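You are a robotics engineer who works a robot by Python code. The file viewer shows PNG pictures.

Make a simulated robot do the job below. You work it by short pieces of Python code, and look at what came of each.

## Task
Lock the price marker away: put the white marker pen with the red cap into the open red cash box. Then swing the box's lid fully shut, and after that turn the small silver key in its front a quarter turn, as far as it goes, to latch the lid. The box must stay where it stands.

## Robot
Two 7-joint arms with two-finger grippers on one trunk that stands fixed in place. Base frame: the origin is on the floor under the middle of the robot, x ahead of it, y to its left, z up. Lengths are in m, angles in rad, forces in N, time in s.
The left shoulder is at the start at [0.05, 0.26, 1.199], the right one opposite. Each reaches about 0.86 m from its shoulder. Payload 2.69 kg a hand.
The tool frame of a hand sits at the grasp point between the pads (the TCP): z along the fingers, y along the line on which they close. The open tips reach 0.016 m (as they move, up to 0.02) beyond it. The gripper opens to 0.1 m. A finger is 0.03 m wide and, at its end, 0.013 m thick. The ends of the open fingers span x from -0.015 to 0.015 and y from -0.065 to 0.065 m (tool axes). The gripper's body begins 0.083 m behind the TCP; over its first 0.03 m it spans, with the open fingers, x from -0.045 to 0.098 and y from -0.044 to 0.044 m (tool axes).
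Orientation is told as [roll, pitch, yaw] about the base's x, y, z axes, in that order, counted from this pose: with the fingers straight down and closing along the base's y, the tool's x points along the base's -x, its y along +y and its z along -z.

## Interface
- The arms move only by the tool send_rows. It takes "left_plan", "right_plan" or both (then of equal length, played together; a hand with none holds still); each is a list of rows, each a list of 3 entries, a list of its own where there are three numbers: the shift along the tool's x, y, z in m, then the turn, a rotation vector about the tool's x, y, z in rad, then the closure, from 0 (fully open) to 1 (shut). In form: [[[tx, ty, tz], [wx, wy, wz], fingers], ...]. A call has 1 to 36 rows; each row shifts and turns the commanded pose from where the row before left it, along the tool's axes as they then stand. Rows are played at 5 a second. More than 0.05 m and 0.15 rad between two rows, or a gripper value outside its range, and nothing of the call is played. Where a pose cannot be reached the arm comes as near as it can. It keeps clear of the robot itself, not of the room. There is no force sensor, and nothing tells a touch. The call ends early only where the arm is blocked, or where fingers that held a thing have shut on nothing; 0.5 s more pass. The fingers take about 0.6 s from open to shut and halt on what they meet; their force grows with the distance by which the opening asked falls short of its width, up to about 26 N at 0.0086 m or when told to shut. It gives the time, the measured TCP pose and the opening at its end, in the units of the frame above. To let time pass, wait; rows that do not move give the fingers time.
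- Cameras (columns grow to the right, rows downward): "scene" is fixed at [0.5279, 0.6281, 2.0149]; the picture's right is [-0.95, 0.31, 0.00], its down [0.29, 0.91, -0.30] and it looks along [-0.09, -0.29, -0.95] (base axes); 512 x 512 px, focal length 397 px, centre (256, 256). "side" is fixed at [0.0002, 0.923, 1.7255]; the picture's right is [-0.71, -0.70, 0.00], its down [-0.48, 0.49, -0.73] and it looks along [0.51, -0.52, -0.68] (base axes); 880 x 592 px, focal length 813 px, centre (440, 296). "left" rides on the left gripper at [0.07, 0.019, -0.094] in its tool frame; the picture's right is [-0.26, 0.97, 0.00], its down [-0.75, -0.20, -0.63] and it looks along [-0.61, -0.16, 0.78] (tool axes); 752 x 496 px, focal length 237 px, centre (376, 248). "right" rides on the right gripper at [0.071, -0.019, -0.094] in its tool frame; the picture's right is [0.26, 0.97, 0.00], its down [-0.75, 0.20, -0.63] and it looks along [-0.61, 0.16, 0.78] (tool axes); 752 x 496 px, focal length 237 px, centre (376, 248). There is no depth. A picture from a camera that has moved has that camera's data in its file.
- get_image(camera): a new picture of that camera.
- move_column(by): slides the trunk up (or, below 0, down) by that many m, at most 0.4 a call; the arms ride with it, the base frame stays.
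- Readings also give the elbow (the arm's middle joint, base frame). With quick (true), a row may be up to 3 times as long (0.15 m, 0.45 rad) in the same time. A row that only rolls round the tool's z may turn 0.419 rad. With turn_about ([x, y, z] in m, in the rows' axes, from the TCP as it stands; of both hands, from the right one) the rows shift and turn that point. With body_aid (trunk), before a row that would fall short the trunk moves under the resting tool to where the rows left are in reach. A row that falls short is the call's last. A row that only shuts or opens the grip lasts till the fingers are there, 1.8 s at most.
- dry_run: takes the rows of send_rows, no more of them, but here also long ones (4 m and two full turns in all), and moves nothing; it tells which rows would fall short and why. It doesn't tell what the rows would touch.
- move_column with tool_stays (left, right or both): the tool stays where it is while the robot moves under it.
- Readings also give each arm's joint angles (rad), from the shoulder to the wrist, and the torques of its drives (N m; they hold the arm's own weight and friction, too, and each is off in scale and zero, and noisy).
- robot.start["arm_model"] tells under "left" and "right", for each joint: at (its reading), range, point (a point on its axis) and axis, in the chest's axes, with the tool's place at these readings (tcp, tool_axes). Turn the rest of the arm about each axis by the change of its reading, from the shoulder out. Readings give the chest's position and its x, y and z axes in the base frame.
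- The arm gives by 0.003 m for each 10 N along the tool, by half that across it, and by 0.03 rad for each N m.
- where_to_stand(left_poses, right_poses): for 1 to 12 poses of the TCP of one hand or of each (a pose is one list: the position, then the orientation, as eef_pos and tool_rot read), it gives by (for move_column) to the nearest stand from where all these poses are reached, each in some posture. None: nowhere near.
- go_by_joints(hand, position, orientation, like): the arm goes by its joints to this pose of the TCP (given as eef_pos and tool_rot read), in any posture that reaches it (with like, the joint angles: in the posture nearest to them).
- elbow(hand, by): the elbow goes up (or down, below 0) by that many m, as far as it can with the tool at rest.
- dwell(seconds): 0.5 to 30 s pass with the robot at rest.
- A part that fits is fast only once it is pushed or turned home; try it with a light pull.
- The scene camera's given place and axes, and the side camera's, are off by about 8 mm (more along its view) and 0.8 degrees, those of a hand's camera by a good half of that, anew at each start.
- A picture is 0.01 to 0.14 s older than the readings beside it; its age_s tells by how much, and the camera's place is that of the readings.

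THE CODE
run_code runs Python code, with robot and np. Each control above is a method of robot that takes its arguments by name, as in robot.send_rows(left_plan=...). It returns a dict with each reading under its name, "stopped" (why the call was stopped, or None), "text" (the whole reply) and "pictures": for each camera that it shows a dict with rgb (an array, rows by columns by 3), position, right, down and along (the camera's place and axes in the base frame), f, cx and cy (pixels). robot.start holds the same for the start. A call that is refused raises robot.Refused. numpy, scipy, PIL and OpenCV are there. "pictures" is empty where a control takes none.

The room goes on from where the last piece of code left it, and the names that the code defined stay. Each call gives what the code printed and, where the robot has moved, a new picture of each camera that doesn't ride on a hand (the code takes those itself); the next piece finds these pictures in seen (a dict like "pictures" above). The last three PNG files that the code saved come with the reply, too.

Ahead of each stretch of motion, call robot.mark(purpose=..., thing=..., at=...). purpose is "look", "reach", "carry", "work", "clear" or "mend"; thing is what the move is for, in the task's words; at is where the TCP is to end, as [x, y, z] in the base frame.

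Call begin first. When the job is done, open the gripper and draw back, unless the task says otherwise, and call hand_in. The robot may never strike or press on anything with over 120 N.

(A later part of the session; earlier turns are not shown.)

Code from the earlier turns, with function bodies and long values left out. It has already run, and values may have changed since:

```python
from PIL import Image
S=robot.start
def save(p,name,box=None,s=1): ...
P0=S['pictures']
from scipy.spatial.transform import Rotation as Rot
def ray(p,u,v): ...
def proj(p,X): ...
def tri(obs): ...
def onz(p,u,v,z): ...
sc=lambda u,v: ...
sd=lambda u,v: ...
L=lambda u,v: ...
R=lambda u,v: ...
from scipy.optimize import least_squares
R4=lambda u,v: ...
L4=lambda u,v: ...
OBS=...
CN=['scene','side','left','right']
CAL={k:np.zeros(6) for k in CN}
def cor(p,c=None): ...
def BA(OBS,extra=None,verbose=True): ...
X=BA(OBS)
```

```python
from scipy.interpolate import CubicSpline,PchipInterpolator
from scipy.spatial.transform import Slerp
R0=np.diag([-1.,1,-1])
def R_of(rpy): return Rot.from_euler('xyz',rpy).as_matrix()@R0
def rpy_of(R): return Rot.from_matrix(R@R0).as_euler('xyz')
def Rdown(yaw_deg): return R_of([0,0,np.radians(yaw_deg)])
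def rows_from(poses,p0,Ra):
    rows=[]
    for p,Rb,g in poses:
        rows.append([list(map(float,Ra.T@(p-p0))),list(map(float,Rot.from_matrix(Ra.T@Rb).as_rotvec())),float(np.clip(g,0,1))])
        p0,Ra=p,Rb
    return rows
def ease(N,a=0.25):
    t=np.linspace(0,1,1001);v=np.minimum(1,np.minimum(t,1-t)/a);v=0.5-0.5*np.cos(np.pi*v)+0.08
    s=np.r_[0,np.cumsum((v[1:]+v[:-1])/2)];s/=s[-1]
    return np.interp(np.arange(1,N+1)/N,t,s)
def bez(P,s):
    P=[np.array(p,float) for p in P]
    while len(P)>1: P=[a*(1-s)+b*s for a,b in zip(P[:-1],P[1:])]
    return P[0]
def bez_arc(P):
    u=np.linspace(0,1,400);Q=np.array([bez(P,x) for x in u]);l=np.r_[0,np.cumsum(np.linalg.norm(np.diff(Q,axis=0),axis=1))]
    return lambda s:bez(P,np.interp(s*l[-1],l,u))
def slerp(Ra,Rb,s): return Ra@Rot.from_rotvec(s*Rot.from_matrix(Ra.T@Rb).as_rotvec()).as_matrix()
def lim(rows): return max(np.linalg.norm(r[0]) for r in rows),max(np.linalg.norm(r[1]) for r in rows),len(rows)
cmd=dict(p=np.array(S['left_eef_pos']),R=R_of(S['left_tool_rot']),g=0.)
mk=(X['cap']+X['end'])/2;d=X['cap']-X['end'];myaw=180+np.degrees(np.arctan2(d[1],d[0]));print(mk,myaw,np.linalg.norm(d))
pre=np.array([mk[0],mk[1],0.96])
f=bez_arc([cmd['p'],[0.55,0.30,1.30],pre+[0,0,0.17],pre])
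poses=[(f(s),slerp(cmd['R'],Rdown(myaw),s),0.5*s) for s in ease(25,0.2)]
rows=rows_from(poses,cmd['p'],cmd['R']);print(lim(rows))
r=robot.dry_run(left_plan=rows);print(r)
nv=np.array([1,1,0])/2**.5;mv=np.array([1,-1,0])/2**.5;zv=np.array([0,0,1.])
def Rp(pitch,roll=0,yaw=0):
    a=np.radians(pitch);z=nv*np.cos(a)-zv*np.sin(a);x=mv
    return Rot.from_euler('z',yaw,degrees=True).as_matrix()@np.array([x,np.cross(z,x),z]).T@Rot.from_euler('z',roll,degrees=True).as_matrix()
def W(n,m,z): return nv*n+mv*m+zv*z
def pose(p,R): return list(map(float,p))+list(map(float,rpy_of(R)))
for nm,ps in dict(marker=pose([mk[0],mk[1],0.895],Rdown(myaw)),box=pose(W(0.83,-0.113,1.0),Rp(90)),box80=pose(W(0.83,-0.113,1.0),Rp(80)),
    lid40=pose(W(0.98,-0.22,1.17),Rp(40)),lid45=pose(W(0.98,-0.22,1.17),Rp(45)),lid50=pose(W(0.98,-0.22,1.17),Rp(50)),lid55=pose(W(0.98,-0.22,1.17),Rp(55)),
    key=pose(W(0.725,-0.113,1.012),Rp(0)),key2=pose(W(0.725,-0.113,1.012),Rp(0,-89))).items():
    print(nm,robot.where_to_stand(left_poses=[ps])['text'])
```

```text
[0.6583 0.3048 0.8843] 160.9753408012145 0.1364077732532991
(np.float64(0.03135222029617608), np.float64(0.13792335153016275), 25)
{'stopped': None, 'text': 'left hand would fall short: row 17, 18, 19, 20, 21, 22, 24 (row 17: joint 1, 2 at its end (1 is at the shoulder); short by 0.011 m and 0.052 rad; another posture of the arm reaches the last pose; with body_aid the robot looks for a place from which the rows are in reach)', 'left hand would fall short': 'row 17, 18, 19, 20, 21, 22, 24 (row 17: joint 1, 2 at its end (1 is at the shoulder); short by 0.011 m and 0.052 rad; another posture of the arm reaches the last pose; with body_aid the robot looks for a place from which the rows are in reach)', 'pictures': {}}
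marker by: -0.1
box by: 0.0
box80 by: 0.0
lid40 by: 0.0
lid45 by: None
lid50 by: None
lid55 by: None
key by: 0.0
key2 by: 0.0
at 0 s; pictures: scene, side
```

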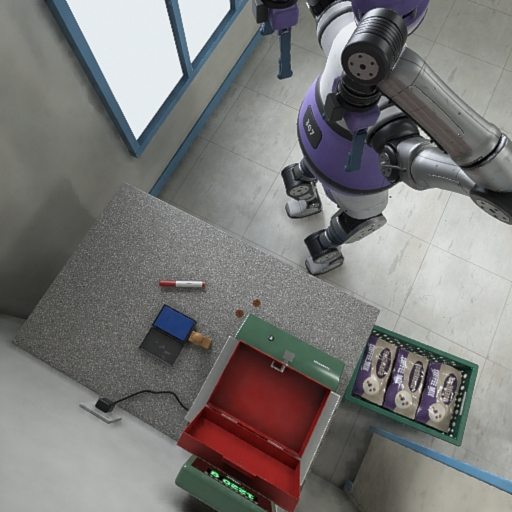

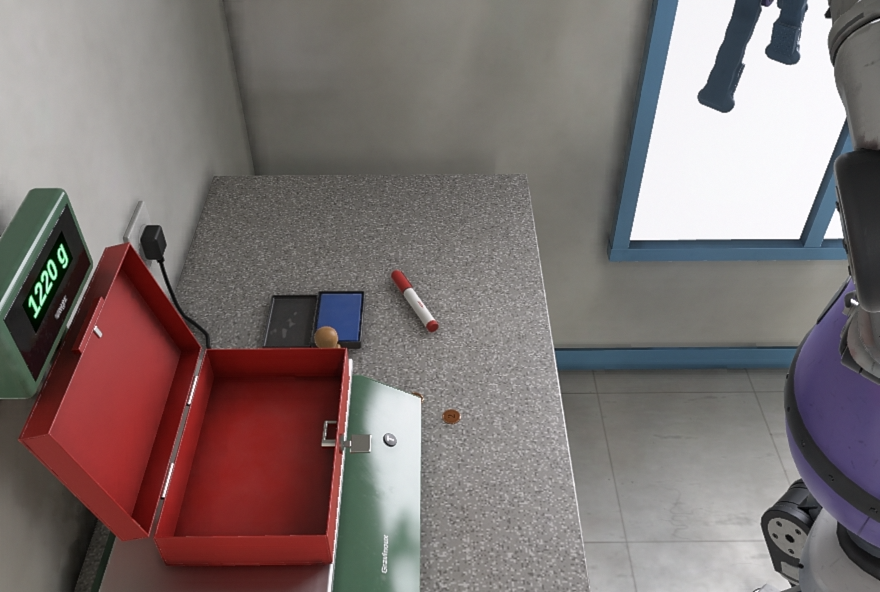

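```python
AM=S['arm_model']['left'];qa=np.array(AM['at']);rng=np.array(AM['range']);PT=np.array(AM['point']);AX=np.array(AM['axis']);AX/=np.linalg.norm(AX,axis=1)[:,None]
def fk(q,cz=1.1975):
    Rm=np.eye(3);t=np.zeros(3);pts=[]
    for i in range(7):
        pts.append(Rm@PT[i]+t+[0,0,cz])
        Ri=Rot.from_rotvec(AX[i]*(q[i]-qa[i])).as_matrix()
        t=t+Rm@(PT[i]-Ri@PT[i]);Rm=Rm@Ri
    return Rm@np.array(AM['tcp'])+t+[0,0,cz],Rm@np.array(AM['tool_axes']).T,np.array(pts)
def ik(p,Rt,q0,cz=1.1975,w=0.002):
    def f(q):
        a,b,_=fk(q,cz);return np.r_[a-p,0.3*Rot.from_matrix(b.T@Rt).as_rotvec(),w*(q-q0)]
    s=least_squares(f,np.clip(q0,rng[:,0]+1e-3,rng[:,1]-1e-3),bounds=(rng[:,0],rng[:,1]))
    return s.x,np.linalg.norm(s.fun[:6])
q0=np.array(S['left_joint angles'])
print([round(np.linalg.norm(fk(np.array([0,0,0,e,0,0,0]))[2][5]-fk(np.zeros(7))[2][1]),4) for e in (0.035,0.2,0.4,0.6,0.8,1)])
rs=np.random.RandomState(0);sol=[]
for i in range(60):
    q,e=ik(pre,Rdown(myaw),rs.uniform(rng[:,0],rng[:,1]),w=0.0005)
    if e<1e-3: sol.append(q)
sol.sort(key=lambda q:np.linalg.norm(q-q0))
for q in sol[:30]:
    path=np.array([fk(q0+(q-q0)*s)[0] for s in np.linspace(0,1,21)])
    u=(path[-1]-path[0]);u/=np.linalg.norm(u);dv=path-path[0];dv-=np.outer(dv@u,u)
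    print(np.round(q,2),fk(q)[2][3],round(np.linalg.norm(dv,axis=1).max(),3),round(np.linalg.norm(q-q0),2))
```

```text
[np.float64(0.6506), np.float64(0.6507), np.float64(0.645), np.float64(0.6328), np.float64(0.6143), np.float64(0.5896)]
[ 1.52 -0.34  1.58  0.83  1.59  1.52 -0.83] [0.3677 0.1703 1.1811] 0.584 4.21
[ 1.47 -0.33  1.45  0.83  1.7   1.57 -0.83] [0.367  0.1709 1.1681] 0.576 4.22
[ 1.47 -0.33  1.45  0.83  1.7   1.57 -0.82] [0.3669 0.1711 1.1671] 0.576 4.22
[ 1.12  0.18 -0.23  0.83 -2.84  1.92 -0.28] [0.3513 0.314  1.0728] 0.361 4.23
[ 1.44 -0.33  1.38  0.83  1.76  1.6  -0.82] [0.3665 0.172  1.1606] 0.572 4.23
[ 1.12  0.17 -0.21  0.83 -2.86  1.92 -0.29] [0.3515 0.3116 1.0721] 0.363 4.24
[ 1.12  0.17 -0.21  0.83 -2.86  1.92 -0.29] [0.3515 0.3116 1.0721] 0.363 4.24
[ 1.36  0.45 -1.16  0.83 -1.93  1.67 -0.01] [0.3495 0.3878 1.1407] 0.297 4.25
[ 1.36  0.45 -1.17  0.83 -1.92  1.66 -0.01] [0.3496 0.3883 1.1418] 0.296 4.25
[ 1.39 -0.32  1.24  0.83  1.88  1.65 -0.81] [0.3655 0.1757 1.1459] 0.564 4.26
[ 1.86 -0.15  2.57  0.83  0.65  1.17 -0.66] [0.369  0.2202 1.2744] 0.652 4.28
[ 1.28 -0.26  0.95  0.83  2.15  1.76 -0.76] [0.3628 0.1901 1.1167] 0.55 4.35
[ 1.47  0.48 -1.44  0.83 -1.7   1.57  0.01] [0.3505 0.3947 1.1683] 0.282 4.36
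[ 1.65  0.46 -1.91  0.83 -1.31  1.4   0.  ] [0.3533 0.3903 1.215 ] 0.257 4.62
[ 1.14 -0.1   0.42  0.83  2.69  1.9  -0.58] [0.3574 0.2364 1.0781] 0.536 4.64
[ 1.67  0.46 -1.96  0.83 -1.27  1.38 -0.  ] [0.3537 0.3886 1.2201] 0.254 4.66
[ 1.69  0.45 -2.01  0.83 -1.22  1.36 -0.01] [0.3541 0.3868 1.2247] 0.251 4.69
[ 1.7   0.44 -2.04  0.83 -1.2   1.35 -0.01] [0.3543 0.3857 1.2271] 0.25 4.7
[ 1.12 -0.04  0.27  0.83  2.86  1.92 -0.52] [0.3558 0.2533 1.0721] 0.534 4.76
[ 1.12 -0.04  0.27  0.83  2.86  1.92 -0.52] [0.3558 0.2533 1.0721] 0.534 4.76
[ 1.79  0.39 -2.31  0.83 -0.96  1.26 -0.06] [0.3567 0.3709 1.2516] 0.234 4.89
[ 1.84  0.33 -2.5   0.83 -0.76  1.2  -0.12] [0.3586 0.3558 1.2671] 0.224 5.03
[ 1.86  0.31 -2.57  0.83 -0.7   1.18 -0.14] [0.3593 0.3503 1.2715] 0.22 5.08
[ 1.46 -0.33  1.42  0.83 -1.41 -1.58  2.32] [0.3668 0.1716 1.164 ] 0.713 6.78
[ 1.47 -0.33  1.46  0.83 -1.45 -1.57  2.32] [0.3671 0.171  1.1687] 0.717 6.79
[ 1.3  -0.27  1.    0.83 -1.04 -1.74  2.38] [0.3634 0.1871 1.1215] 0.676 6.79
[ 1.29 -0.27  0.96  0.83 -1.   -1.75  2.38] [0.363  0.1891 1.1184] 0.673 6.79
[ 1.22 -0.21  0.75  0.83 -0.79 -1.82  2.44] [0.3609 0.2047 1.0996] 0.654 6.83
[ 1.2  -0.19  0.68  0.83 -0.73 -1.84  2.46] [0.3602 0.2101 1.0948] 0.649 6.84
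[ 1.62 -0.32  1.84  0.83 -1.78 -1.42  2.32] [0.369  0.1739 1.2085] 0.752 6.84
at 0 s; pictures: none, as the robot has not moved
```

```python
def mkpath(ctrl,N=26,rs_=(0,1)):
    f=bez_arc([cmd['p']]+ctrl+[pre])
    return [(f(s),slerp(cmd['R'],Rdown(myaw),np.clip((s-rs_[0])/(rs_[1]-rs_[0]),0,1)),0.5*s) for s in ease(N,0.2)]
for ctrl in ([],[[0.3,0.3,1.1]],[[0.35,0.35,1.15]],[[0.28,0.28,1.0]],[[0.35,0.22,1.1]],[[0.4,0.2,1.15]],[[0.3,0.3,1.1],[0.62,0.3,1.08]],[[0.4,0.42,1.2]]):
    rows=rows_from(mkpath(ctrl),cmd['p'],cmd['R'])
    rows+= [[[0,0,0.032],[0,0,0],0.5]]*2
    print(ctrl,robot.dry_run(left_plan=rows)['text'])
```

```text
[] left hand would fall short: row 21, 22, 23, 24, 25, 27, 28 (row 21: joint 1, 2 at its end (1 is at the shoulder); short by 0.01 m and 0.052 rad; another posture of the arm reaches the last pose; with body_aid the robot looks for a place from which the rows are in reach)
[[0.3, 0.3, 1.1]] left hand would fall short: row 22, 23, 24, 25, 27, 28 (row 22: joint 1, 2 at its end (1 is at the shoulder); short by 0.023 m and 0.105 rad; another posture of the arm reaches the last pose; with body_aid the robot looks for a place from which the rows are in reach)
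[[0.35, 0.35, 1.15]] left hand would fall short: row 22, 23, 24, 25, 27, 28 (row 22: joint 1, 2 at its end (1 is at the shoulder); short by 0.023 m and 0.105 rad; another posture of the arm reaches the last pose; with body_aid the robot looks for a place from which the rows are in reach)
[[0.28, 0.28, 1.0]] left hand would fall short: row 22, 23, 24, 25, 27, 28 (row 22: joint 1, 2 at its end (1 is at the shoulder); short by 0.023 m and 0.087 rad; another posture of the arm reaches the last pose; with body_aid the robot looks for a place from which the rows are in reach)
[[0.35, 0.22, 1.1]] left hand would fall short: row 21, 22, 23, 24, 25, 27, 28 (row 21: joint 1, 2 at its end (1 is at the shoulder); short by 0.005 m and 0.017 rad; another posture of the arm reaches the last pose; with body_aid the robot looks for a place from which the rows are in reach)
[[0.4, 0.2, 1.15]] left hand would fall short: row 21, 22, 23, 24, 25, 27, 28 (row 21: joint 1, 2 at its end (1 is at the shoulder); short by 0.015 m and 0.07 rad; another posture of the arm reaches the last pose; with body_aid the robot looks for a place from which the rows are in reach)
[[0.3, 0.3, 1.1], [0.62, 0.3, 1.08]] left hand would fall short: row 21, 22, 23, 24, 25, 27, 28 (row 21: joint 1, 2 at its end (1 is at the shoulder); short by 0.01 m and 0.052 rad; another posture of the arm reaches the last pose; with body_aid the robot looks for a place from which the rows are in reach)
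[[0.4, 0.42, 1.2]] left hand would fall short: row 22, 23, 24, 25, 27, 28 (row 22: joint 1, 2 at its end (1 is at the shoulder); short by 0.024 m and 0.105 rad; another posture of the arm reaches the last pose; with body_aid the robot looks for a place from which the rows are in reach)
at 0 s; pictures: scene, side
```

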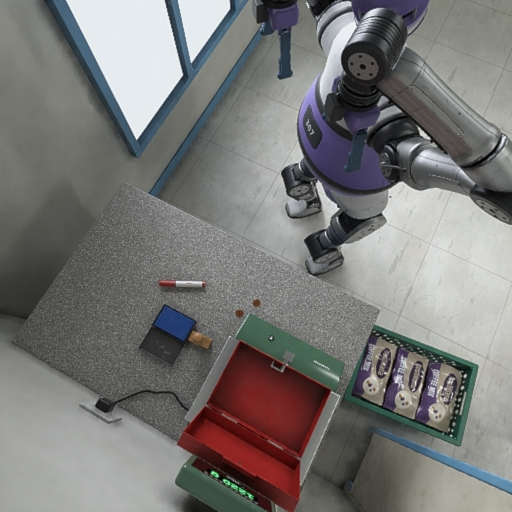

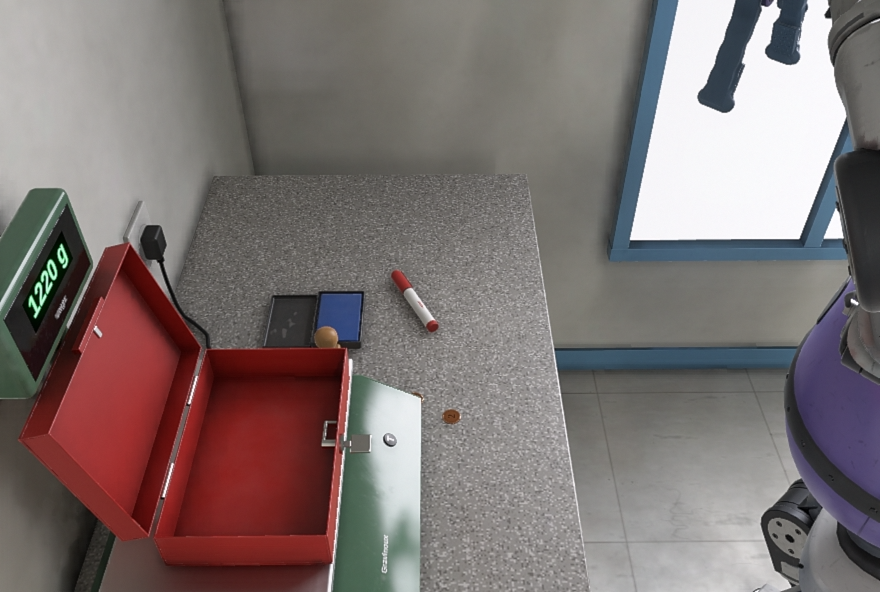

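```python
myaw2=myaw-180
def RL(pitch,roll=0,yaw=0): return Rp(pitch,180+roll,yaw)   # camera on the left
seq=[('pre',pre,Rdown(myaw2)),('mk',np.array([mk[0],mk[1],0.895]),Rdown(myaw2)),('box',W(0.83,-0.113,1.0),RL(85)),('lid',W(0.98,-0.22,1.17),RL(42)),('mid',W(0.81,-0.22,1.15),RL(25)),('low',W(0.75,-0.22,1.06),RL(5)),('key',W(0.725,-0.113,1.012),RL(0)),('key2',W(0.725,-0.113,1.012),RL(0,-90))]
q=np.array([1.4,0.45,-1.3,0.83,1.3,-1.6,0])
for nm,p,Rm in seq:
    q,e=ik(p,Rm,q);print(nm,np.round(q,2),round(e,4),fk(q)[2][3],'toolx',np.round(Rm[:,0],2))
for tgt in ([0.658,0.305,0.98],[0.64,0.305,1.05],[0.6,0.3,1.1],[0.55,0.3,1.15]):
  for q3 in (-1.0,-1.5,-2.0):
    q,e=ik(np.array(tgt),Rdown(myaw2),np.array([1.4,0.45,q3,0.83,-q3,-1.6,0]))
    path=np.array([fk(q0+(q-q0)*s)[0] for s in np.linspace(0,1,21)])
    u=(path[-1]-path[0]);u/=np.linalg.norm(u);dv=path-path[0];dv-=np.outer(dv@u,u)
    print(tgt,np.round(q,2),round(np.linalg.norm(dv,axis=1).max(),3),path[[5,10,15]].round(2).tolist())
def nmz(p): return np.array([p@nv,p@mv,p[2]])
for k in X: print(k,nmz(X[k]))
print('scale front corner',nmz(tri([(cor(p),u,v) for p,u,v in [sc(518,254),sd(1052,443),L4(250,527),R4(379,226)]])[0]))
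```

```text
pre [ 1.41  0.47 -1.29  0.83  1.32 -1.62  0.  ] 0.0 [0.3499 0.3918 1.1532] toolx [-0.95  0.33  0.  ]
mk [ 1.31  0.44 -1.31  0.77  1.3  -1.51 -0.03] 0.0 [0.3482 0.3827 1.1249] toolx [-0.95  0.33  0.  ]
box [ 1.38  1.19 -1.24  0.97  1.38 -1.59 -1.03] 0.0 [0.1892 0.5592 1.1779] toolx [-0.71  0.71 -0.  ]
lid [ 1.65  1.22 -1.19  0.72  1.04 -1.07 -1.32] 0.0 [0.1784 0.5641 1.215 ] toolx [-0.71  0.71 -0.  ]
mid [ 1.66  1.88 -1.52  1.89  0.68 -0.97 -0.54] 0.0 [-0.0312  0.5804  1.1914] toolx [-0.71  0.71 -0.  ]
low [ 1.88  2.07 -2.16  2.11 -0.33 -0.89  0.17] 0.0001 [-0.0833  0.5575  1.1426] toolx [-0.71  0.71 -0.  ]
key [ 1.71  1.59 -2.37  2.11 -0.46 -1.43  0.55] 0.0 [0.0581 0.5902 1.1843] toolx [-0.71  0.71 -0.  ]
key2 [ 1.74  1.6  -2.39  2.11 -0.46 -1.43  2.12] 0.0 [0.058  0.5902 1.184 ] toolx [ 0. -0. -1.]
[0.658, 0.305, 0.98] [ 1.33  0.43 -1.    0.84  1.09 -1.76 -0.03] 0.509 [[0.37, 0.4, 1.55], [0.52, 0.73, 1.45], [0.71, 0.64, 1.09]]
[0.658, 0.305, 0.98] [ 1.51  0.49 -1.47  0.84  1.48 -1.59  0.02] 0.474 [[0.37, 0.4, 1.53], [0.55, 0.7, 1.41], [0.73, 0.58, 1.07]]
[0.658, 0.305, 0.98] [ 1.7   0.46 -1.94  0.84  1.86 -1.42  0.  ] 0.439 [[0.37, 0.41, 1.52], [0.58, 0.68, 1.36], [0.75, 0.51, 1.03]]
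[0.64, 0.305, 1.05] [ 1.41  0.48 -0.98  0.96  1.14 -1.9   0.04] 0.497 [[0.36, 0.39, 1.56], [0.5, 0.71, 1.48], [0.7, 0.62, 1.14]]
[0.64, 0.305, 1.05] [ 1.61  0.55 -1.44  0.96  1.51 -1.71  0.08] 0.464 [[0.36, 0.39, 1.54], [0.53, 0.69, 1.45], [0.72, 0.57, 1.13]]
[0.64, 0.305, 1.05] [ 1.82  0.53 -1.91  0.96  1.87 -1.53  0.06] 0.43 [[0.36, 0.4, 1.53], [0.56, 0.66, 1.41], [0.74, 0.5, 1.1]]
[0.6, 0.3, 1.1] [ 1.45  0.58 -0.99  1.18  1.26 -2.01  0.18] 0.468 [[0.35, 0.36, 1.56], [0.49, 0.67, 1.51], [0.68, 0.59, 1.2]]
[0.6, 0.3, 1.1] [ 1.67  0.65 -1.4   1.18  1.56 -1.82  0.21] 0.442 [[0.35, 0.36, 1.55], [0.51, 0.65, 1.49], [0.7, 0.54, 1.19]]
[0.6, 0.3, 1.1] [ 1.92  0.63 -1.86  1.18  1.86 -1.61  0.18] 0.41 [[0.34, 0.37, 1.53], [0.53, 0.63, 1.46], [0.72, 0.48, 1.18]]
[0.55, 0.3, 1.15] [ 1.63  0.72 -1.17  1.39  1.53 -2.01  0.33] 0.429 [[0.34, 0.34, 1.55], [0.48, 0.62, 1.54], [0.66, 0.54, 1.25]]
[0.55, 0.3, 1.15] [ 1.74  0.75 -1.35  1.39  1.63 -1.92  0.33] 0.42 [[0.33, 0.34, 1.55], [0.48, 0.61, 1.53], [0.66, 0.52, 1.25]]
[0.55, 0.3, 1.15] [ 2.02  0.74 -1.8   1.39  1.88 -1.71  0.29] 0.393 [[0.33, 0.35, 1.54], [0.5, 0.6, 1.5], [0.68, 0.46, 1.24]]
FR [0.7539 0.0089 1.0303]
FL [ 0.7539 -0.2357  1.0301]
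BR [0.9175 0.0087 1.0302]
BL [ 0.9184 -0.2363  1.0303]
FLb [ 0.7537 -0.2366  0.9804]
lidR [0.9678 0.009  1.1924]
lidL [ 0.9655 -0.2366  1.1917]
lidRtop [0.9929 0.01   1.1844]
key [ 0.7304 -0.1138  1.0118]
cap [0.7109 0.3112 0.8842]
end [0.6512 0.1886 0.8844]
coin [0.6274 0.0303 0.8749]
coin2 [0.6773 0.0602 0.8748]
btn [ 0.7035 -0.054   0.9387]
tabcorner [0.4784 0.5889 0.8729]
pad1 [0.7561 0.2637 0.8834]
pad2 [0.8967 0.2627 0.8794]
platFL [ 0.7545 -0.2711  0.9747]
platFR [0.7533 0.0428 0.9746]
catch [ 0.9648 -0.1128  1.1851]
lipR [ 0.9684 -0.078   1.1969]
lipL [ 0.9714 -0.1477  1.1966]
dispBR [ 0.9883 -0.0388  1.2039]
dispTR [ 0.9905 -0.0377  1.2769]
dispBL [ 0.9895 -0.1897  1.2043]
dispTL [ 0.9897 -0.1893  1.2782]
scale front corner [0.6656 0.0332 0.9011]
at 0 s; pictures: none, as the robot has not moved
```

```python
tgt=np.array([0.645,0.307,1.02])
q,e=ik(tgt,Rdown(myaw2),np.array([1.5,0.45,-1.4,0.83,1.4,-1.6,0]));print(q,e)
robot.mark(purpose="reach",thing="white marker pen with the red cap",at=[0.656,0.306,0.895])
try:
    r=robot.go_by_joints(hand='left',position=tgt.tolist(),orientation=[0,0,float(np.radians(myaw2))],like=q.tolist());print(r['text'])
except robot.Refused as ex: print('refused',ex)
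```

```text
[ 1.5318  0.5347 -1.3793  0.9416  1.4419 -1.6892  0.064 ] 6.6047330933120056e-06
clock: 7.3
left_eef_pos: [0.6462, 0.3063, 1.0191]
left_tool_rot: [0.001, 0.001, -0.336]
left_finger_gap: 0.1004
left_joint angles: [1.492, 0.525, -1.295, 0.941, 1.374, -1.721, 0.056]
left_joint torques: [20.48, 0.11, 5.77, 1.64, -0.08, 0.06, -0.02]
left_elbow: [0.3438, 0.4113, 1.1828]
right_eef_pos: [0.3049, 0.0409, 1.3924]
right_tool_rot: [0.002, 0.0, -0.001]
right_finger_gap: 0.0997
right_joint angles: [2.531, 0.019, -1.508, 1.192, -0.658, 1.927, -1.758]
right_joint torques: [8.97, 6.07, 2.15, -4.76, 0.09, -0.05, 0.22]
right_elbow: [0.2376, -0.2479, 1.4721]
trunk travel left (down, up): [-0.257, 0.066]
chest position: [0.0008, 0.0001, 1.1996]
chest axes: [[1.0, 0.0, -0.0001], [0.0, 1.0, 0.0], [0.0001, 0.0, 1.0]]
at 7 s; pictures: scene, side
```

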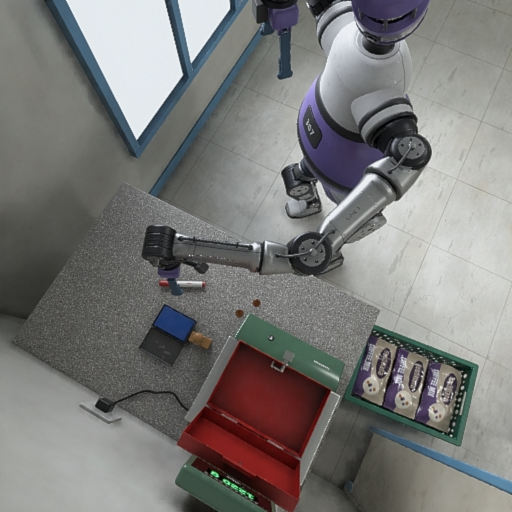

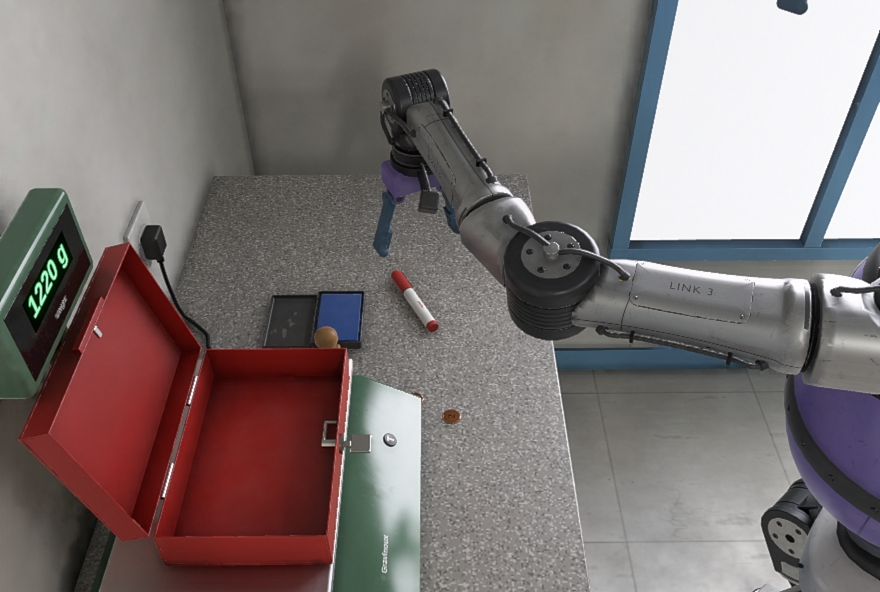

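```python
def grab(c):
    r=robot.get_image(camera=c);p=r['pictures'][c];p['name']=c;p['r']={k:v for k,v in r.items() if k!='pictures'};return p
r1=r
H1=grab('left');print(H1['r']['text'],H1['position'])
S1=dict(seen)
for k in S1:S1[k]['name']=k
save(H1,'a.png',None,2)
save(H1,'b.png',(340,130,640,380),4)
save(S1['side'],'c.png',(350,150,480,280),8)
```

```text
taken [0.5846 0.3482 1.1139]
at 7 s; pictures: a.png, b.png, c.png
```

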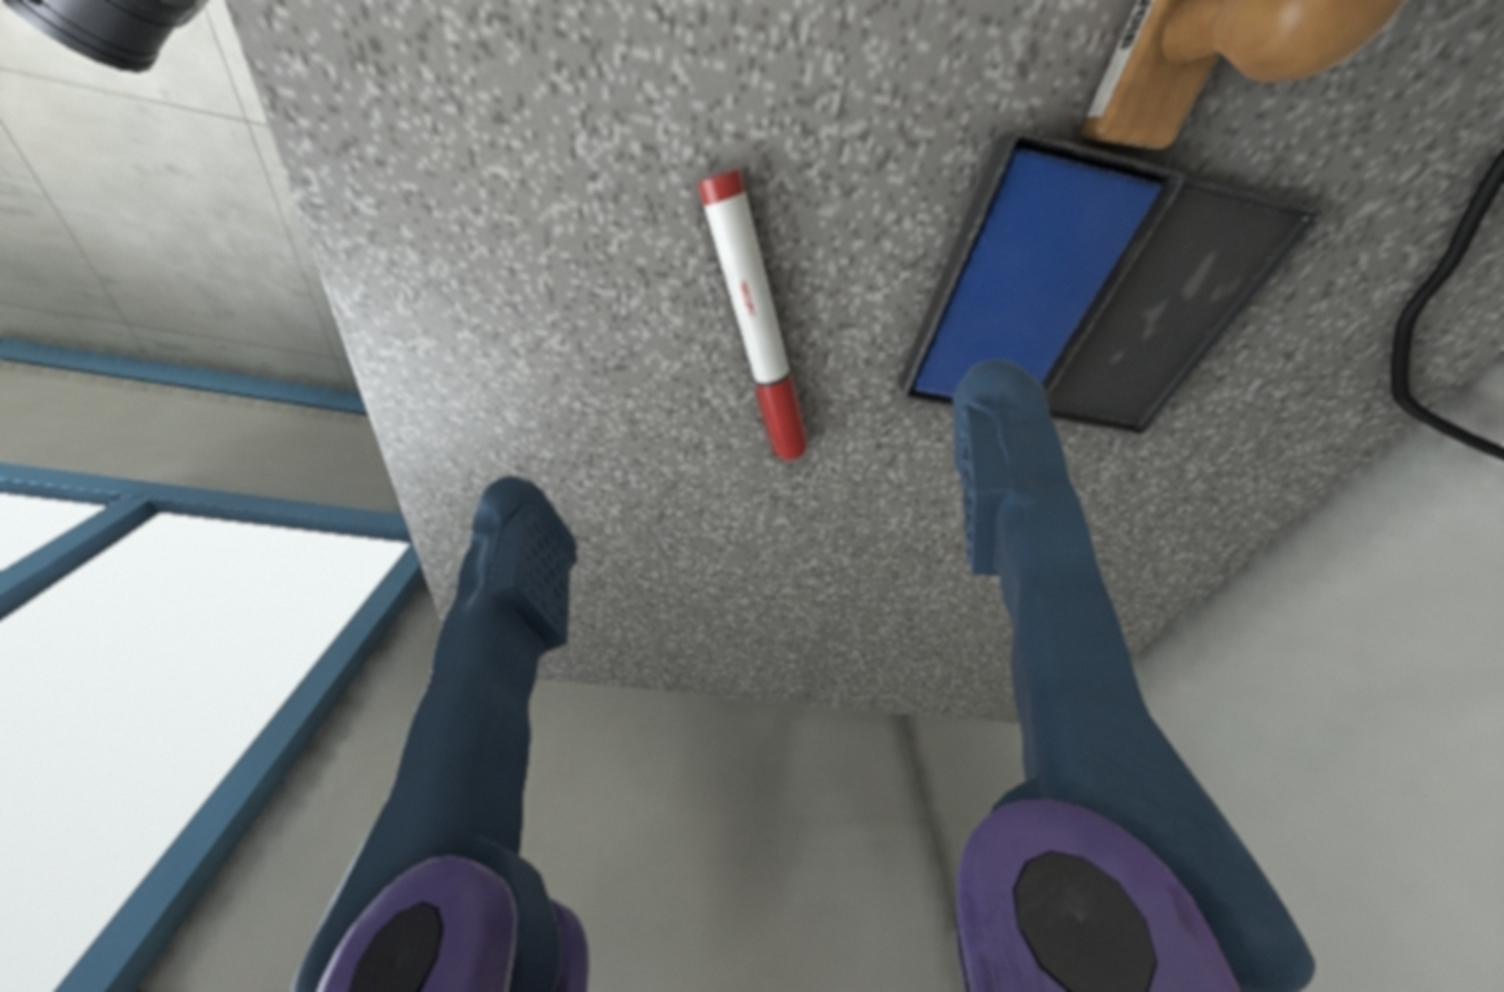

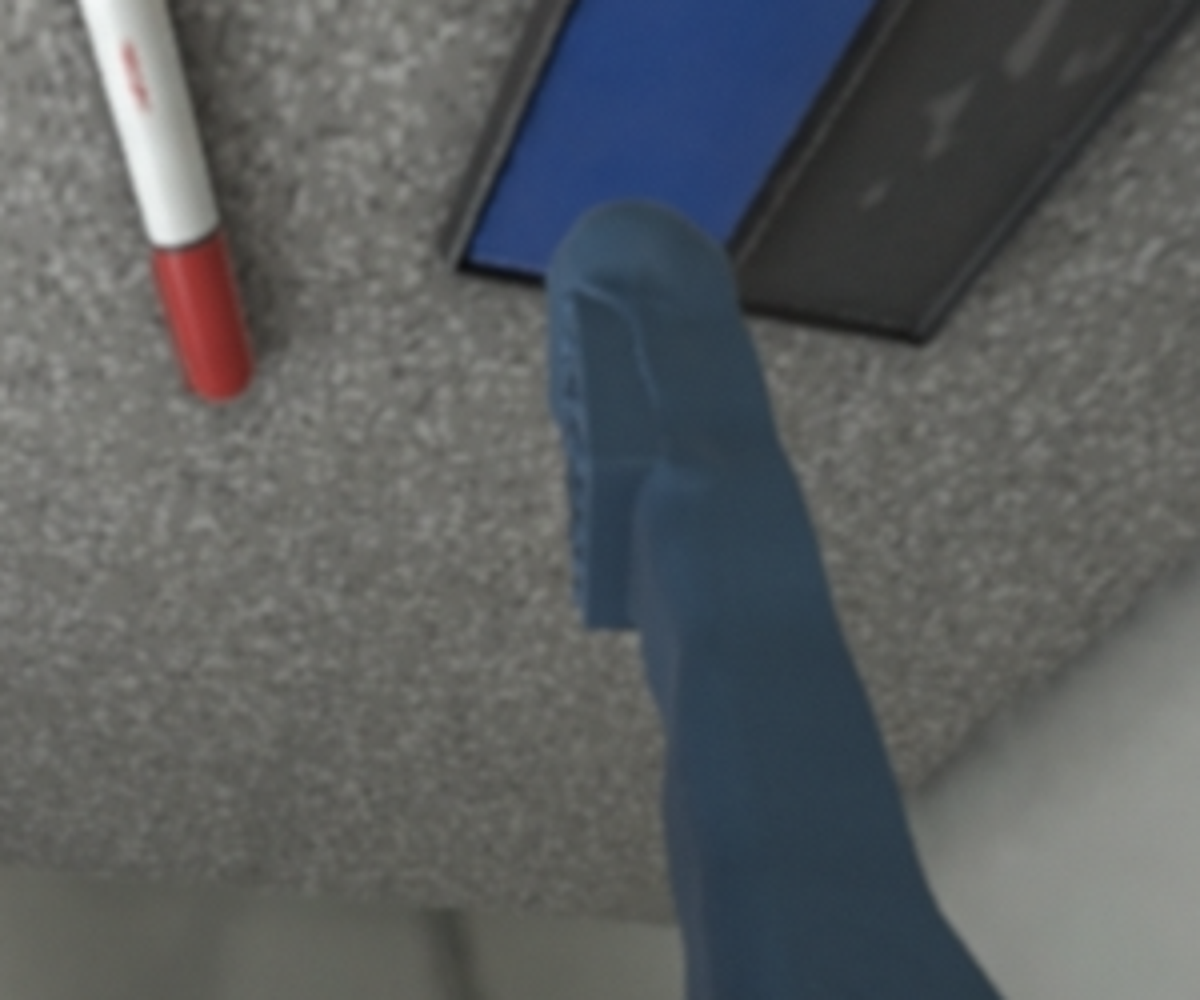

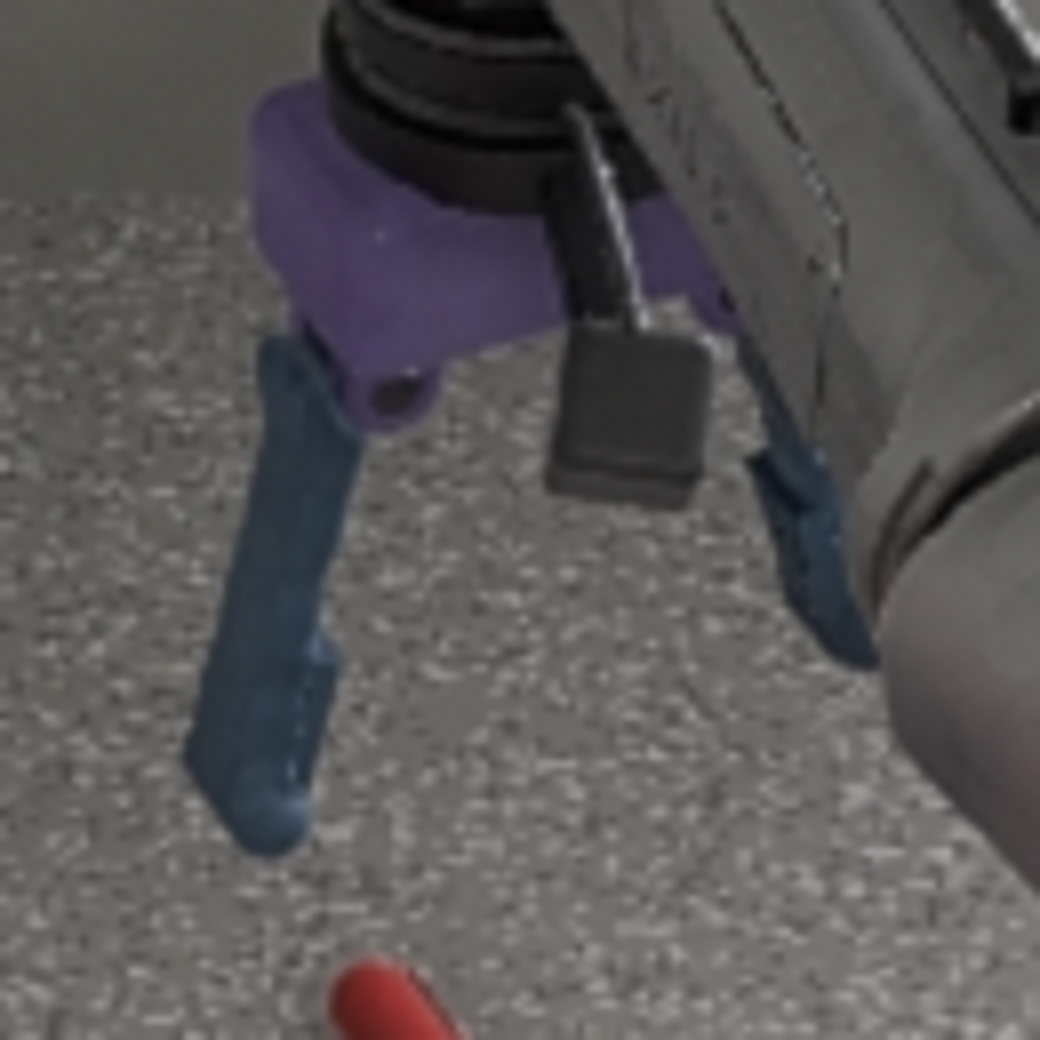

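```python
from PIL import ImageDraw
h=lambda u,v:(H1,u/2,v/2)
OBS['cap'].append(h(791,458));OBS['end'].append(h(718,176));OBS['pad1'].append(h(908,395));OBS['pad2'].append(h(1142,432))
OBS['pad3']=[sc(207,464),h(1314,215)]
OBS['pad4']=[sc(304,288),sd(903,305),h(1016,139)]
OBS['band']=[sc(222,135),h(773,381),L4(60,787),R4(90,362)]
X=BA(OBS)
def tool(r,side='left'): return np.array(r[side+'_eef_pos']),R_of(r[side+'_tool_rot'])
def sil(p,c,rad):
    d=c-p['position'];D=np.linalg.norm(d);d/=D;a=np.cross(d,[0.3,0.5,0.8]);a/=np.linalg.norm(a);b=np.cross(d,a)
    return [proj(p,c+rad*(a*np.cos(t)+b*np.sin(t))) for t in np.linspace(0,2*np.pi,40)]
def overlay(p,name,box,s,spheres=(),lines=()):
    pc=cor(p);im=Image.fromarray(np.asarray(p['rgb']).astype(np.uint8)).crop(box);im=im.resize((int(im.width*s),int(im.height*s)),Image.BICUBIC);dr=ImageDraw.Draw(im)
    T=lambda uv:((uv[0]-box[0])*s,(uv[1]-box[1])*s)
    for c,rad in spheres: dr.line([T(x) for x in sil(pc,np.array(c),rad)],fill=(255,255,0))
    for l in lines: dr.line([T(proj(pc,x)) for x in l],fill=(0,255,255))
    im.save(name)
def tips(p,Rm,y=0.0575,z=0.0085): return [(p+Rm@np.array([a*0.0075,b*y,z]),0.0075) for a in(1,-1) for b in(1,-1)]
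overlay(H1,'a.png',(200,150,580,350),4,tips(*tool(r1)))
overlay(P0['side'],'b.png',(670,0,830,130),7,tips(*tool(S)))
overlay(S1['side'],'c.png',(350,180,480,280),8,tips(*tool(r1)))
```

```text
scene [ 0.002  -0.0021 -0.0119 -0.0079 -0.0101 -0.0119]
side [-0.001  -0.0074 -0.0018 -0.      0.0052  0.0018]
left [ 0.0019 -0.0029  0.0127  0.0055  0.0023  0.0014]
right [-0.0019  0.0005 -0.0034 -0.001  -0.0014 -0.0022]
FR [0.5425 0.5285 1.0286] [0.0029 0.0029 0.004 ] [0.5, 0.3, 0.4]
FL [0.3685 0.702  1.0283] [0.0031 0.0033 0.004 ] [0.3, 0.3, 0.2, 0.3]
BR [0.6585 0.645  1.0285] [0.0031 0.0031 0.0041] [0.7, 0.3, 0.4, 0.2]
BL [0.4848 0.8195 1.0286] [0.0033 0.0035 0.0041] [0.7, 0.3, 0.4, 0.6]
FLb [0.3678 0.7026 0.9783] [0.0032 0.0033 0.0041] [0.1, 0.4, 0.5]
lidR [0.6942 0.6804 1.1916] [0.0032 0.0032 0.0041] [0.4, 1.0, 1.7, 1.3]
lidL [0.5179 0.8531 1.1908] [0.0033 0.0035 0.0041] [0.3, 0.2, 0.1]
lidRtop [0.7127 0.6976 1.1836] [0.0034 0.0032 0.0043] [0.2, 0.1]
key [0.4385 0.5988 1.0098] [0.003  0.0031 0.0041] [0.2, 0.1, 0.1]
cap [0.7266 0.2827 0.8816] [0.0031 0.0028 0.0045] [0.2, 1.1, 0.3, 0.4, 0.6]
end [0.5979 0.3271 0.8813] [0.0027 0.0027 0.0041] [0.2, 0.8, 0.3, 0.7, 0.4]
coin [0.4682 0.4235 0.8723] [0.0029 0.0029 0.0042] [0.1, 0.1, 0.1, 0.3]
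coin2 [0.5246 0.4377 0.8723] [0.0031 0.003  0.0043] [0.2, 0.2, 0.1]
btn [0.462  0.5373 0.9365] [0.003  0.003  0.0041] [0.2, 0.1, 0.1, 0.1]
tabcorner [ 0.7598 -0.0787  0.8702] [0.0034 0.0031 0.0043] [0.4, 0.3, 0.9, 0.4]
pad1 [0.7252 0.3508 0.883 ] [0.0031 0.0028 0.0044] [0.2, 0.4, 1.3, 1.6, 0.9]
pad2 [0.8245 0.4501 0.8764] [0.0032 0.003  0.0041] [0.8, 0.6, 0.2, 0.3, 0.4]
platFL [0.3438 0.7275 0.9727] [0.0033 0.0036 0.0041] [0.5, 0.3, 0.2]
platFR [0.5663 0.504  0.9726] [0.003  0.0029 0.0041] [0.3, 0.1, 0.3]
catch [0.6054 0.7648 1.1843] [0.0032 0.0033 0.004 ] [0.1, 0.4, 0.3]
lipR [0.6328 0.7425 1.1962] [0.0032 0.0033 0.004 ] [0.1, 0.3, 0.2]
lipL [0.5853 0.7942 1.1958] [0.0033 0.0034 0.0041] [0.4, 0.6, 0.6]
dispBR [0.6748 0.7289 1.2032] [0.0033 0.0033 0.0041] [0.7, 1.4, 0.3]
dispTR [0.6767 0.7292 1.2767] [0.0045 0.0049 0.0043] [0.3, 0.4]
dispBL [0.5683 0.8368 1.2035] [0.0034 0.0035 0.0041] [0.1, 0.4]
dispTL [0.5686 0.8366 1.2777] [0.0034 0.0035 0.0041] [0.1, 0.3]
pad3 [0.748  0.5236 0.8761] [0.0032 0.0033 0.0042] [0.1, 0.0]
pad4 [0.6502 0.4249 0.8832] [0.0028 0.0029 0.0041] [0.6, 1.4, 0.4]
band [0.6808 0.299  0.8836] [0.003  0.0027 0.0049] [0.2, 0.2, 1.3, 0.3]
at 7 s; pictures: a.png, b.png, c.png
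```

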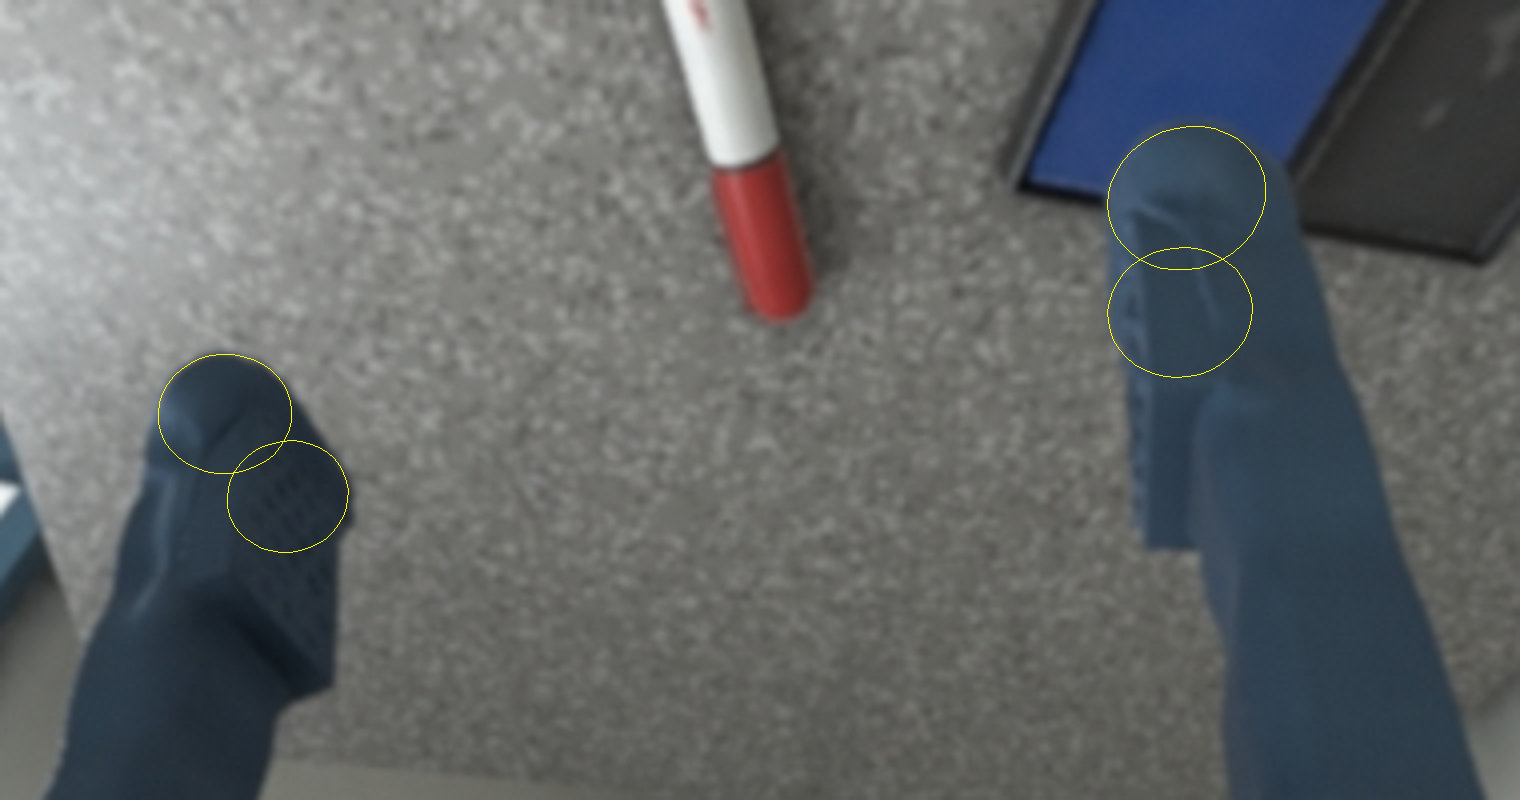

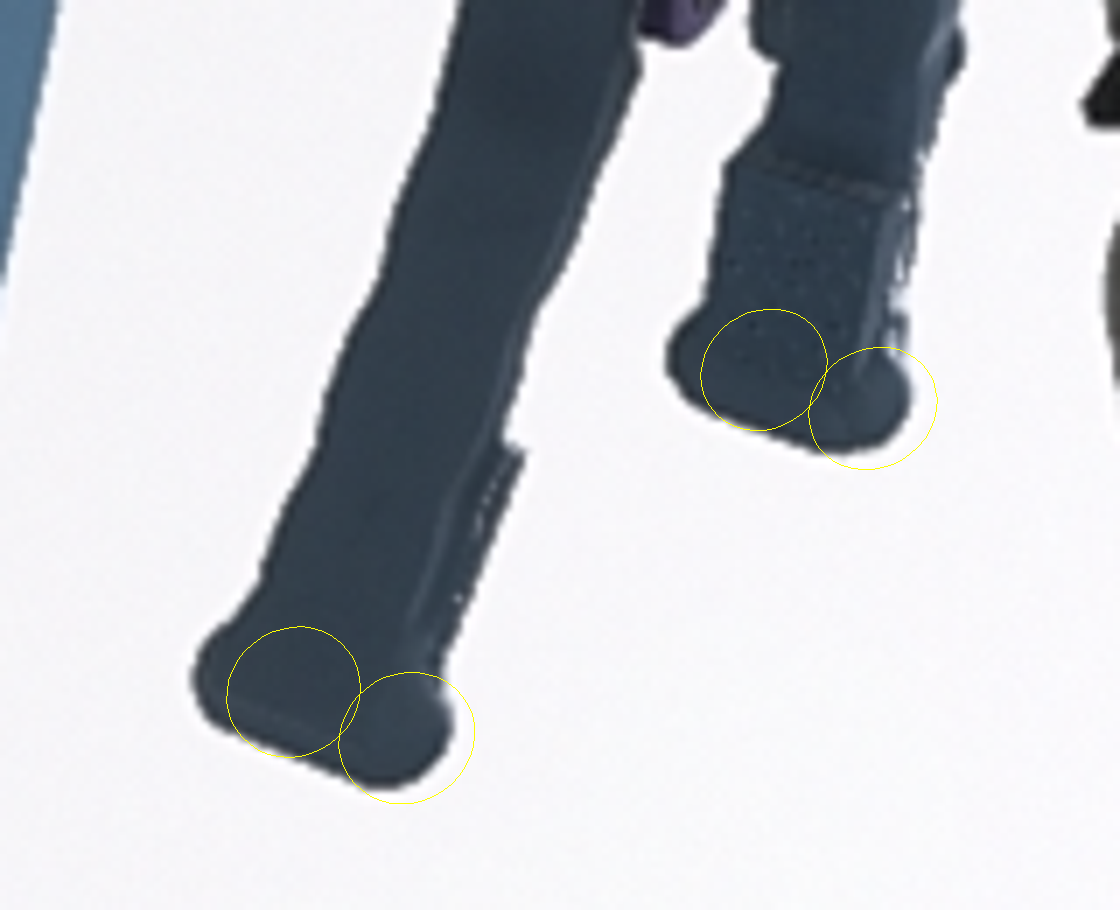

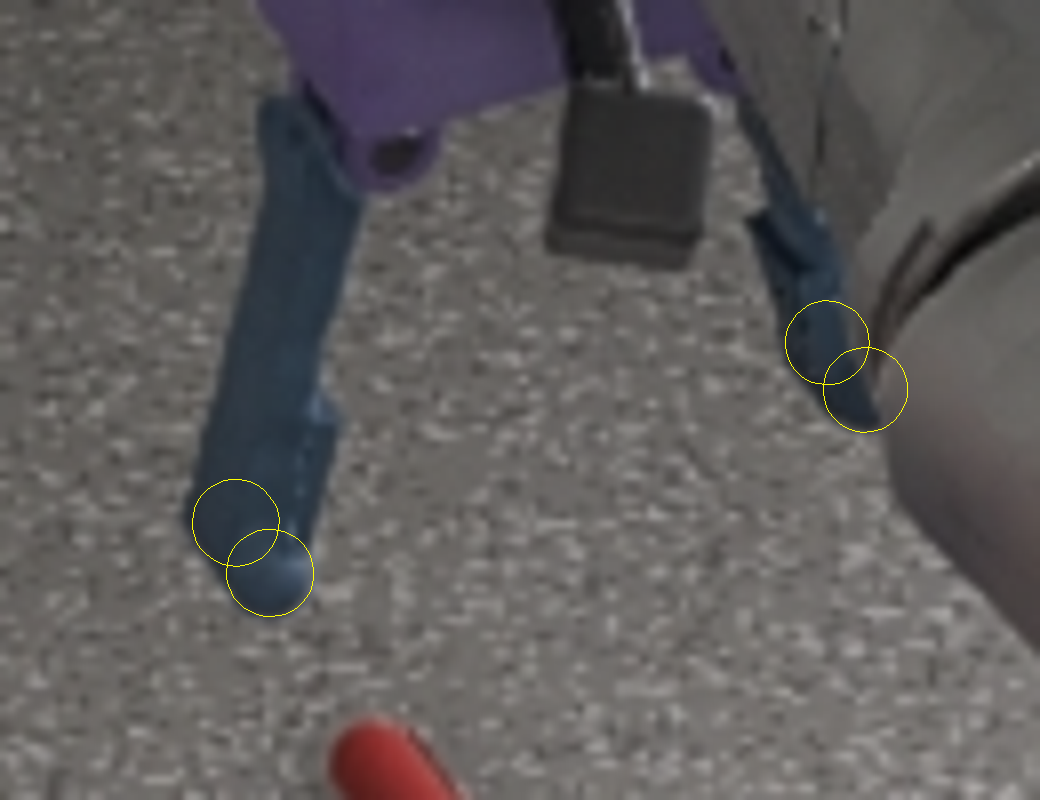

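```python
KN=[]  # (picture, known point, u, v, sigma)
def tp(r,a,b,y=0.0575,z=0.0085,side='left'):
    p,Rm=tool(r,side);return p+Rm@np.array([a*0.008,b*y,z])
KN+=[(P0['side'],tp(S,1,1),670+384/7,725/7,1.2),(P0['side'],tp(S,-1,1),670+258/7,678/7,1.2),(P0['side'],tp(S,1,-1),670+848/7,394/7,1.2),(P0['side'],tp(S,-1,-1),670+728/7,356/7,1.2)]
KN+=[(S1['side'],tp(r1,1,1),350+267/8,180+574/8,1.0)]
KN+=[(H1,tp(r1,1,-1),200+222/4,150+413/4,2),(H1,tp(r1,1,1),200+1196/4,150+196/4,3),(H1,tp(r1,-1,-1),200+293/4,150+500/4,2)]
def extra(X,C):
    r=[]
    for p,Xk,u,v,s in KN: r+=list((proj(cor(p,C[p['name']]),Xk)-[u,v])/s)
    return r
X=BA(OBS,extra)
def go(poses,dry=False,**kw):
    rows=rows_from(poses,cmd['p'],cmd['R']);print(lim(rows))
    if dry: print(robot.dry_run(left_plan=rows)['text']);return
    r=robot.send_rows(left_plan=rows,**kw)
    cmd.update(p=np.array(poses[-1][0]),R=poses[-1][1],g=poses[-1][2])
    p,Rm=tool(r)
    print('stopped',r['stopped']);print('\n'.join(l for l in r['text'].split('\n') if not l.startswith('right') and not l.startswith('chest axes')))
    print('err',p-cmd['p'],Rot.from_matrix(Rm@cmd['R'].T).as_rotvec(),'nmz',nmz(p))
    return r
cmd.update(p=tool(r1)[0],R=tool(r1)[1],g=0)
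mk=(X['cap']+X['end'])/2;d=X['cap']-X['end'];myaw2=np.degrees(np.arctan2(d[1],d[0]));d/=np.linalg.norm(d);print(mk,myaw2)
gp=mk-0.003*d
pre=np.array([gp[0],gp[1],0.925])
f=bez_arc([cmd['p'],pre+[0,0,0.05],pre])
poses=[(f(s),slerp(cmd['R'],Rdown(myaw2),s),0.55*min(1,s*1.3)) for s in ease(6)]
go(poses+[(np.array([gp[0],gp[1],0.89]),Rdown(myaw2),0.55)],dry=True)
```

```text
scene [ 0.0026 -0.0039 -0.0125 -0.0093 -0.0098 -0.0108]
side [ 0.0021 -0.0055 -0.0042  0.0009  0.0032  0.0057]
left [ 0.0013 -0.003   0.0126  0.0067  0.0028  0.0018]
right [-0.0024 -0.0003 -0.0042 -0.0007 -0.0012 -0.0016]
FR [0.5418 0.5283 1.0281] [0.0013 0.0013 0.0018] [0.6, 0.3, 0.4]
FL [0.3676 0.7024 1.0275] [0.0014 0.0016 0.0018] [0.3, 0.5, 0.4, 0.5]
BR [0.6583 0.6449 1.0282] [0.0017 0.0013 0.0019] [0.7, 0.5, 0.4, 0.4]
BL [0.4845 0.8201 1.0281] [0.0018 0.0017 0.0019] [0.8, 0.3, 0.4, 0.6]
FLb [0.367  0.7032 0.9774] [0.0014 0.0016 0.002 ] [0.1, 0.3, 0.5]
lidR [0.694  0.68   1.1917] [0.002  0.0014 0.0018] [0.4, 0.9, 1.6, 1.2]
lidL [0.5174 0.8533 1.1908] [0.002  0.0017 0.0018] [0.4, 0.3, 0.2]
lidRtop [0.7123 0.6972 1.1843] [0.0023 0.0015 0.0022] [0.2, 0.1]
key [0.4377 0.599  1.009 ] [0.0013 0.0014 0.0019] [0.2, 0.0, 0.2]
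cap [0.7261 0.2825 0.8812] [0.0017 0.0013 0.0026] [0.2, 1.1, 0.2, 0.4, 0.6]
end [0.5973 0.3268 0.8803] [0.0008 0.001  0.0019] [0.3, 0.7, 0.3, 0.7, 0.4]
coin [0.4674 0.4237 0.8713] [0.0012 0.0013 0.002 ] [0.1, 0.1, 0.1, 0.3]
coin2 [0.5241 0.4378 0.8713] [0.0015 0.0016 0.0022] [0.1, 0.2, 0.1]
btn [0.4614 0.5375 0.9356] [0.0013 0.0013 0.002 ] [0.2, 0.2, 0.2, 0.1]
tabcorner [ 0.7588 -0.0795  0.8693] [0.0022 0.0022 0.0022] [0.4, 0.4, 1.0, 0.4]
pad1 [0.7247 0.3506 0.8828] [0.0015 0.0011 0.0024] [0.2, 0.5, 1.4, 1.7, 0.9]
pad2 [0.8241 0.4499 0.8763] [0.0017 0.0011 0.002 ] [0.8, 0.9, 0.0, 0.2, 0.6]
platFL [0.3432 0.728  0.9722] [0.0016 0.002  0.0021] [0.5, 0.3, 0.2]
platFR [0.5656 0.5039 0.9721] [0.0014 0.0013 0.002 ] [0.3, 0.1, 0.4]
catch [0.6051 0.7646 1.1843] [0.0019 0.0015 0.0018] [0.2, 0.5, 0.3]
lipR [0.6324 0.7422 1.1962] [0.0019 0.0015 0.0017] [0.2, 0.4, 0.1]
lipL [0.585  0.7941 1.1958] [0.0019 0.0016 0.0018] [0.4, 0.6, 0.6]
dispBR [0.6745 0.7285 1.2034] [0.002  0.0015 0.0017] [0.6, 1.2, 0.2]
dispTR [0.6761 0.7287 1.2767] [0.0038 0.0038 0.0022] [0.2, 0.4]
dispBL [0.568  0.8369 1.2036] [0.0021 0.0017 0.0019] [0.2, 0.4]
dispTL [0.5683 0.8364 1.2779] [0.0021 0.0018 0.0017] [0.1, 0.3]
pad3 [0.7476 0.5236 0.876 ] [0.0016 0.0017 0.0022] [0.1, 0.0]
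pad4 [0.6498 0.4249 0.8829] [0.001  0.0011 0.0018] [0.6, 1.5, 0.4]
band [0.6804 0.2987 0.883 ] [0.0015 0.0012 0.0033] [0.2, 0.2, 1.2, 0.3]
[0.6617 0.3046 0.8808] -19.016427248240728
(np.float64(0.03500000000000003), np.float64(0.0009408176089957068), 7)
every row is in reach
at 7 s; pictures: scene, side
```

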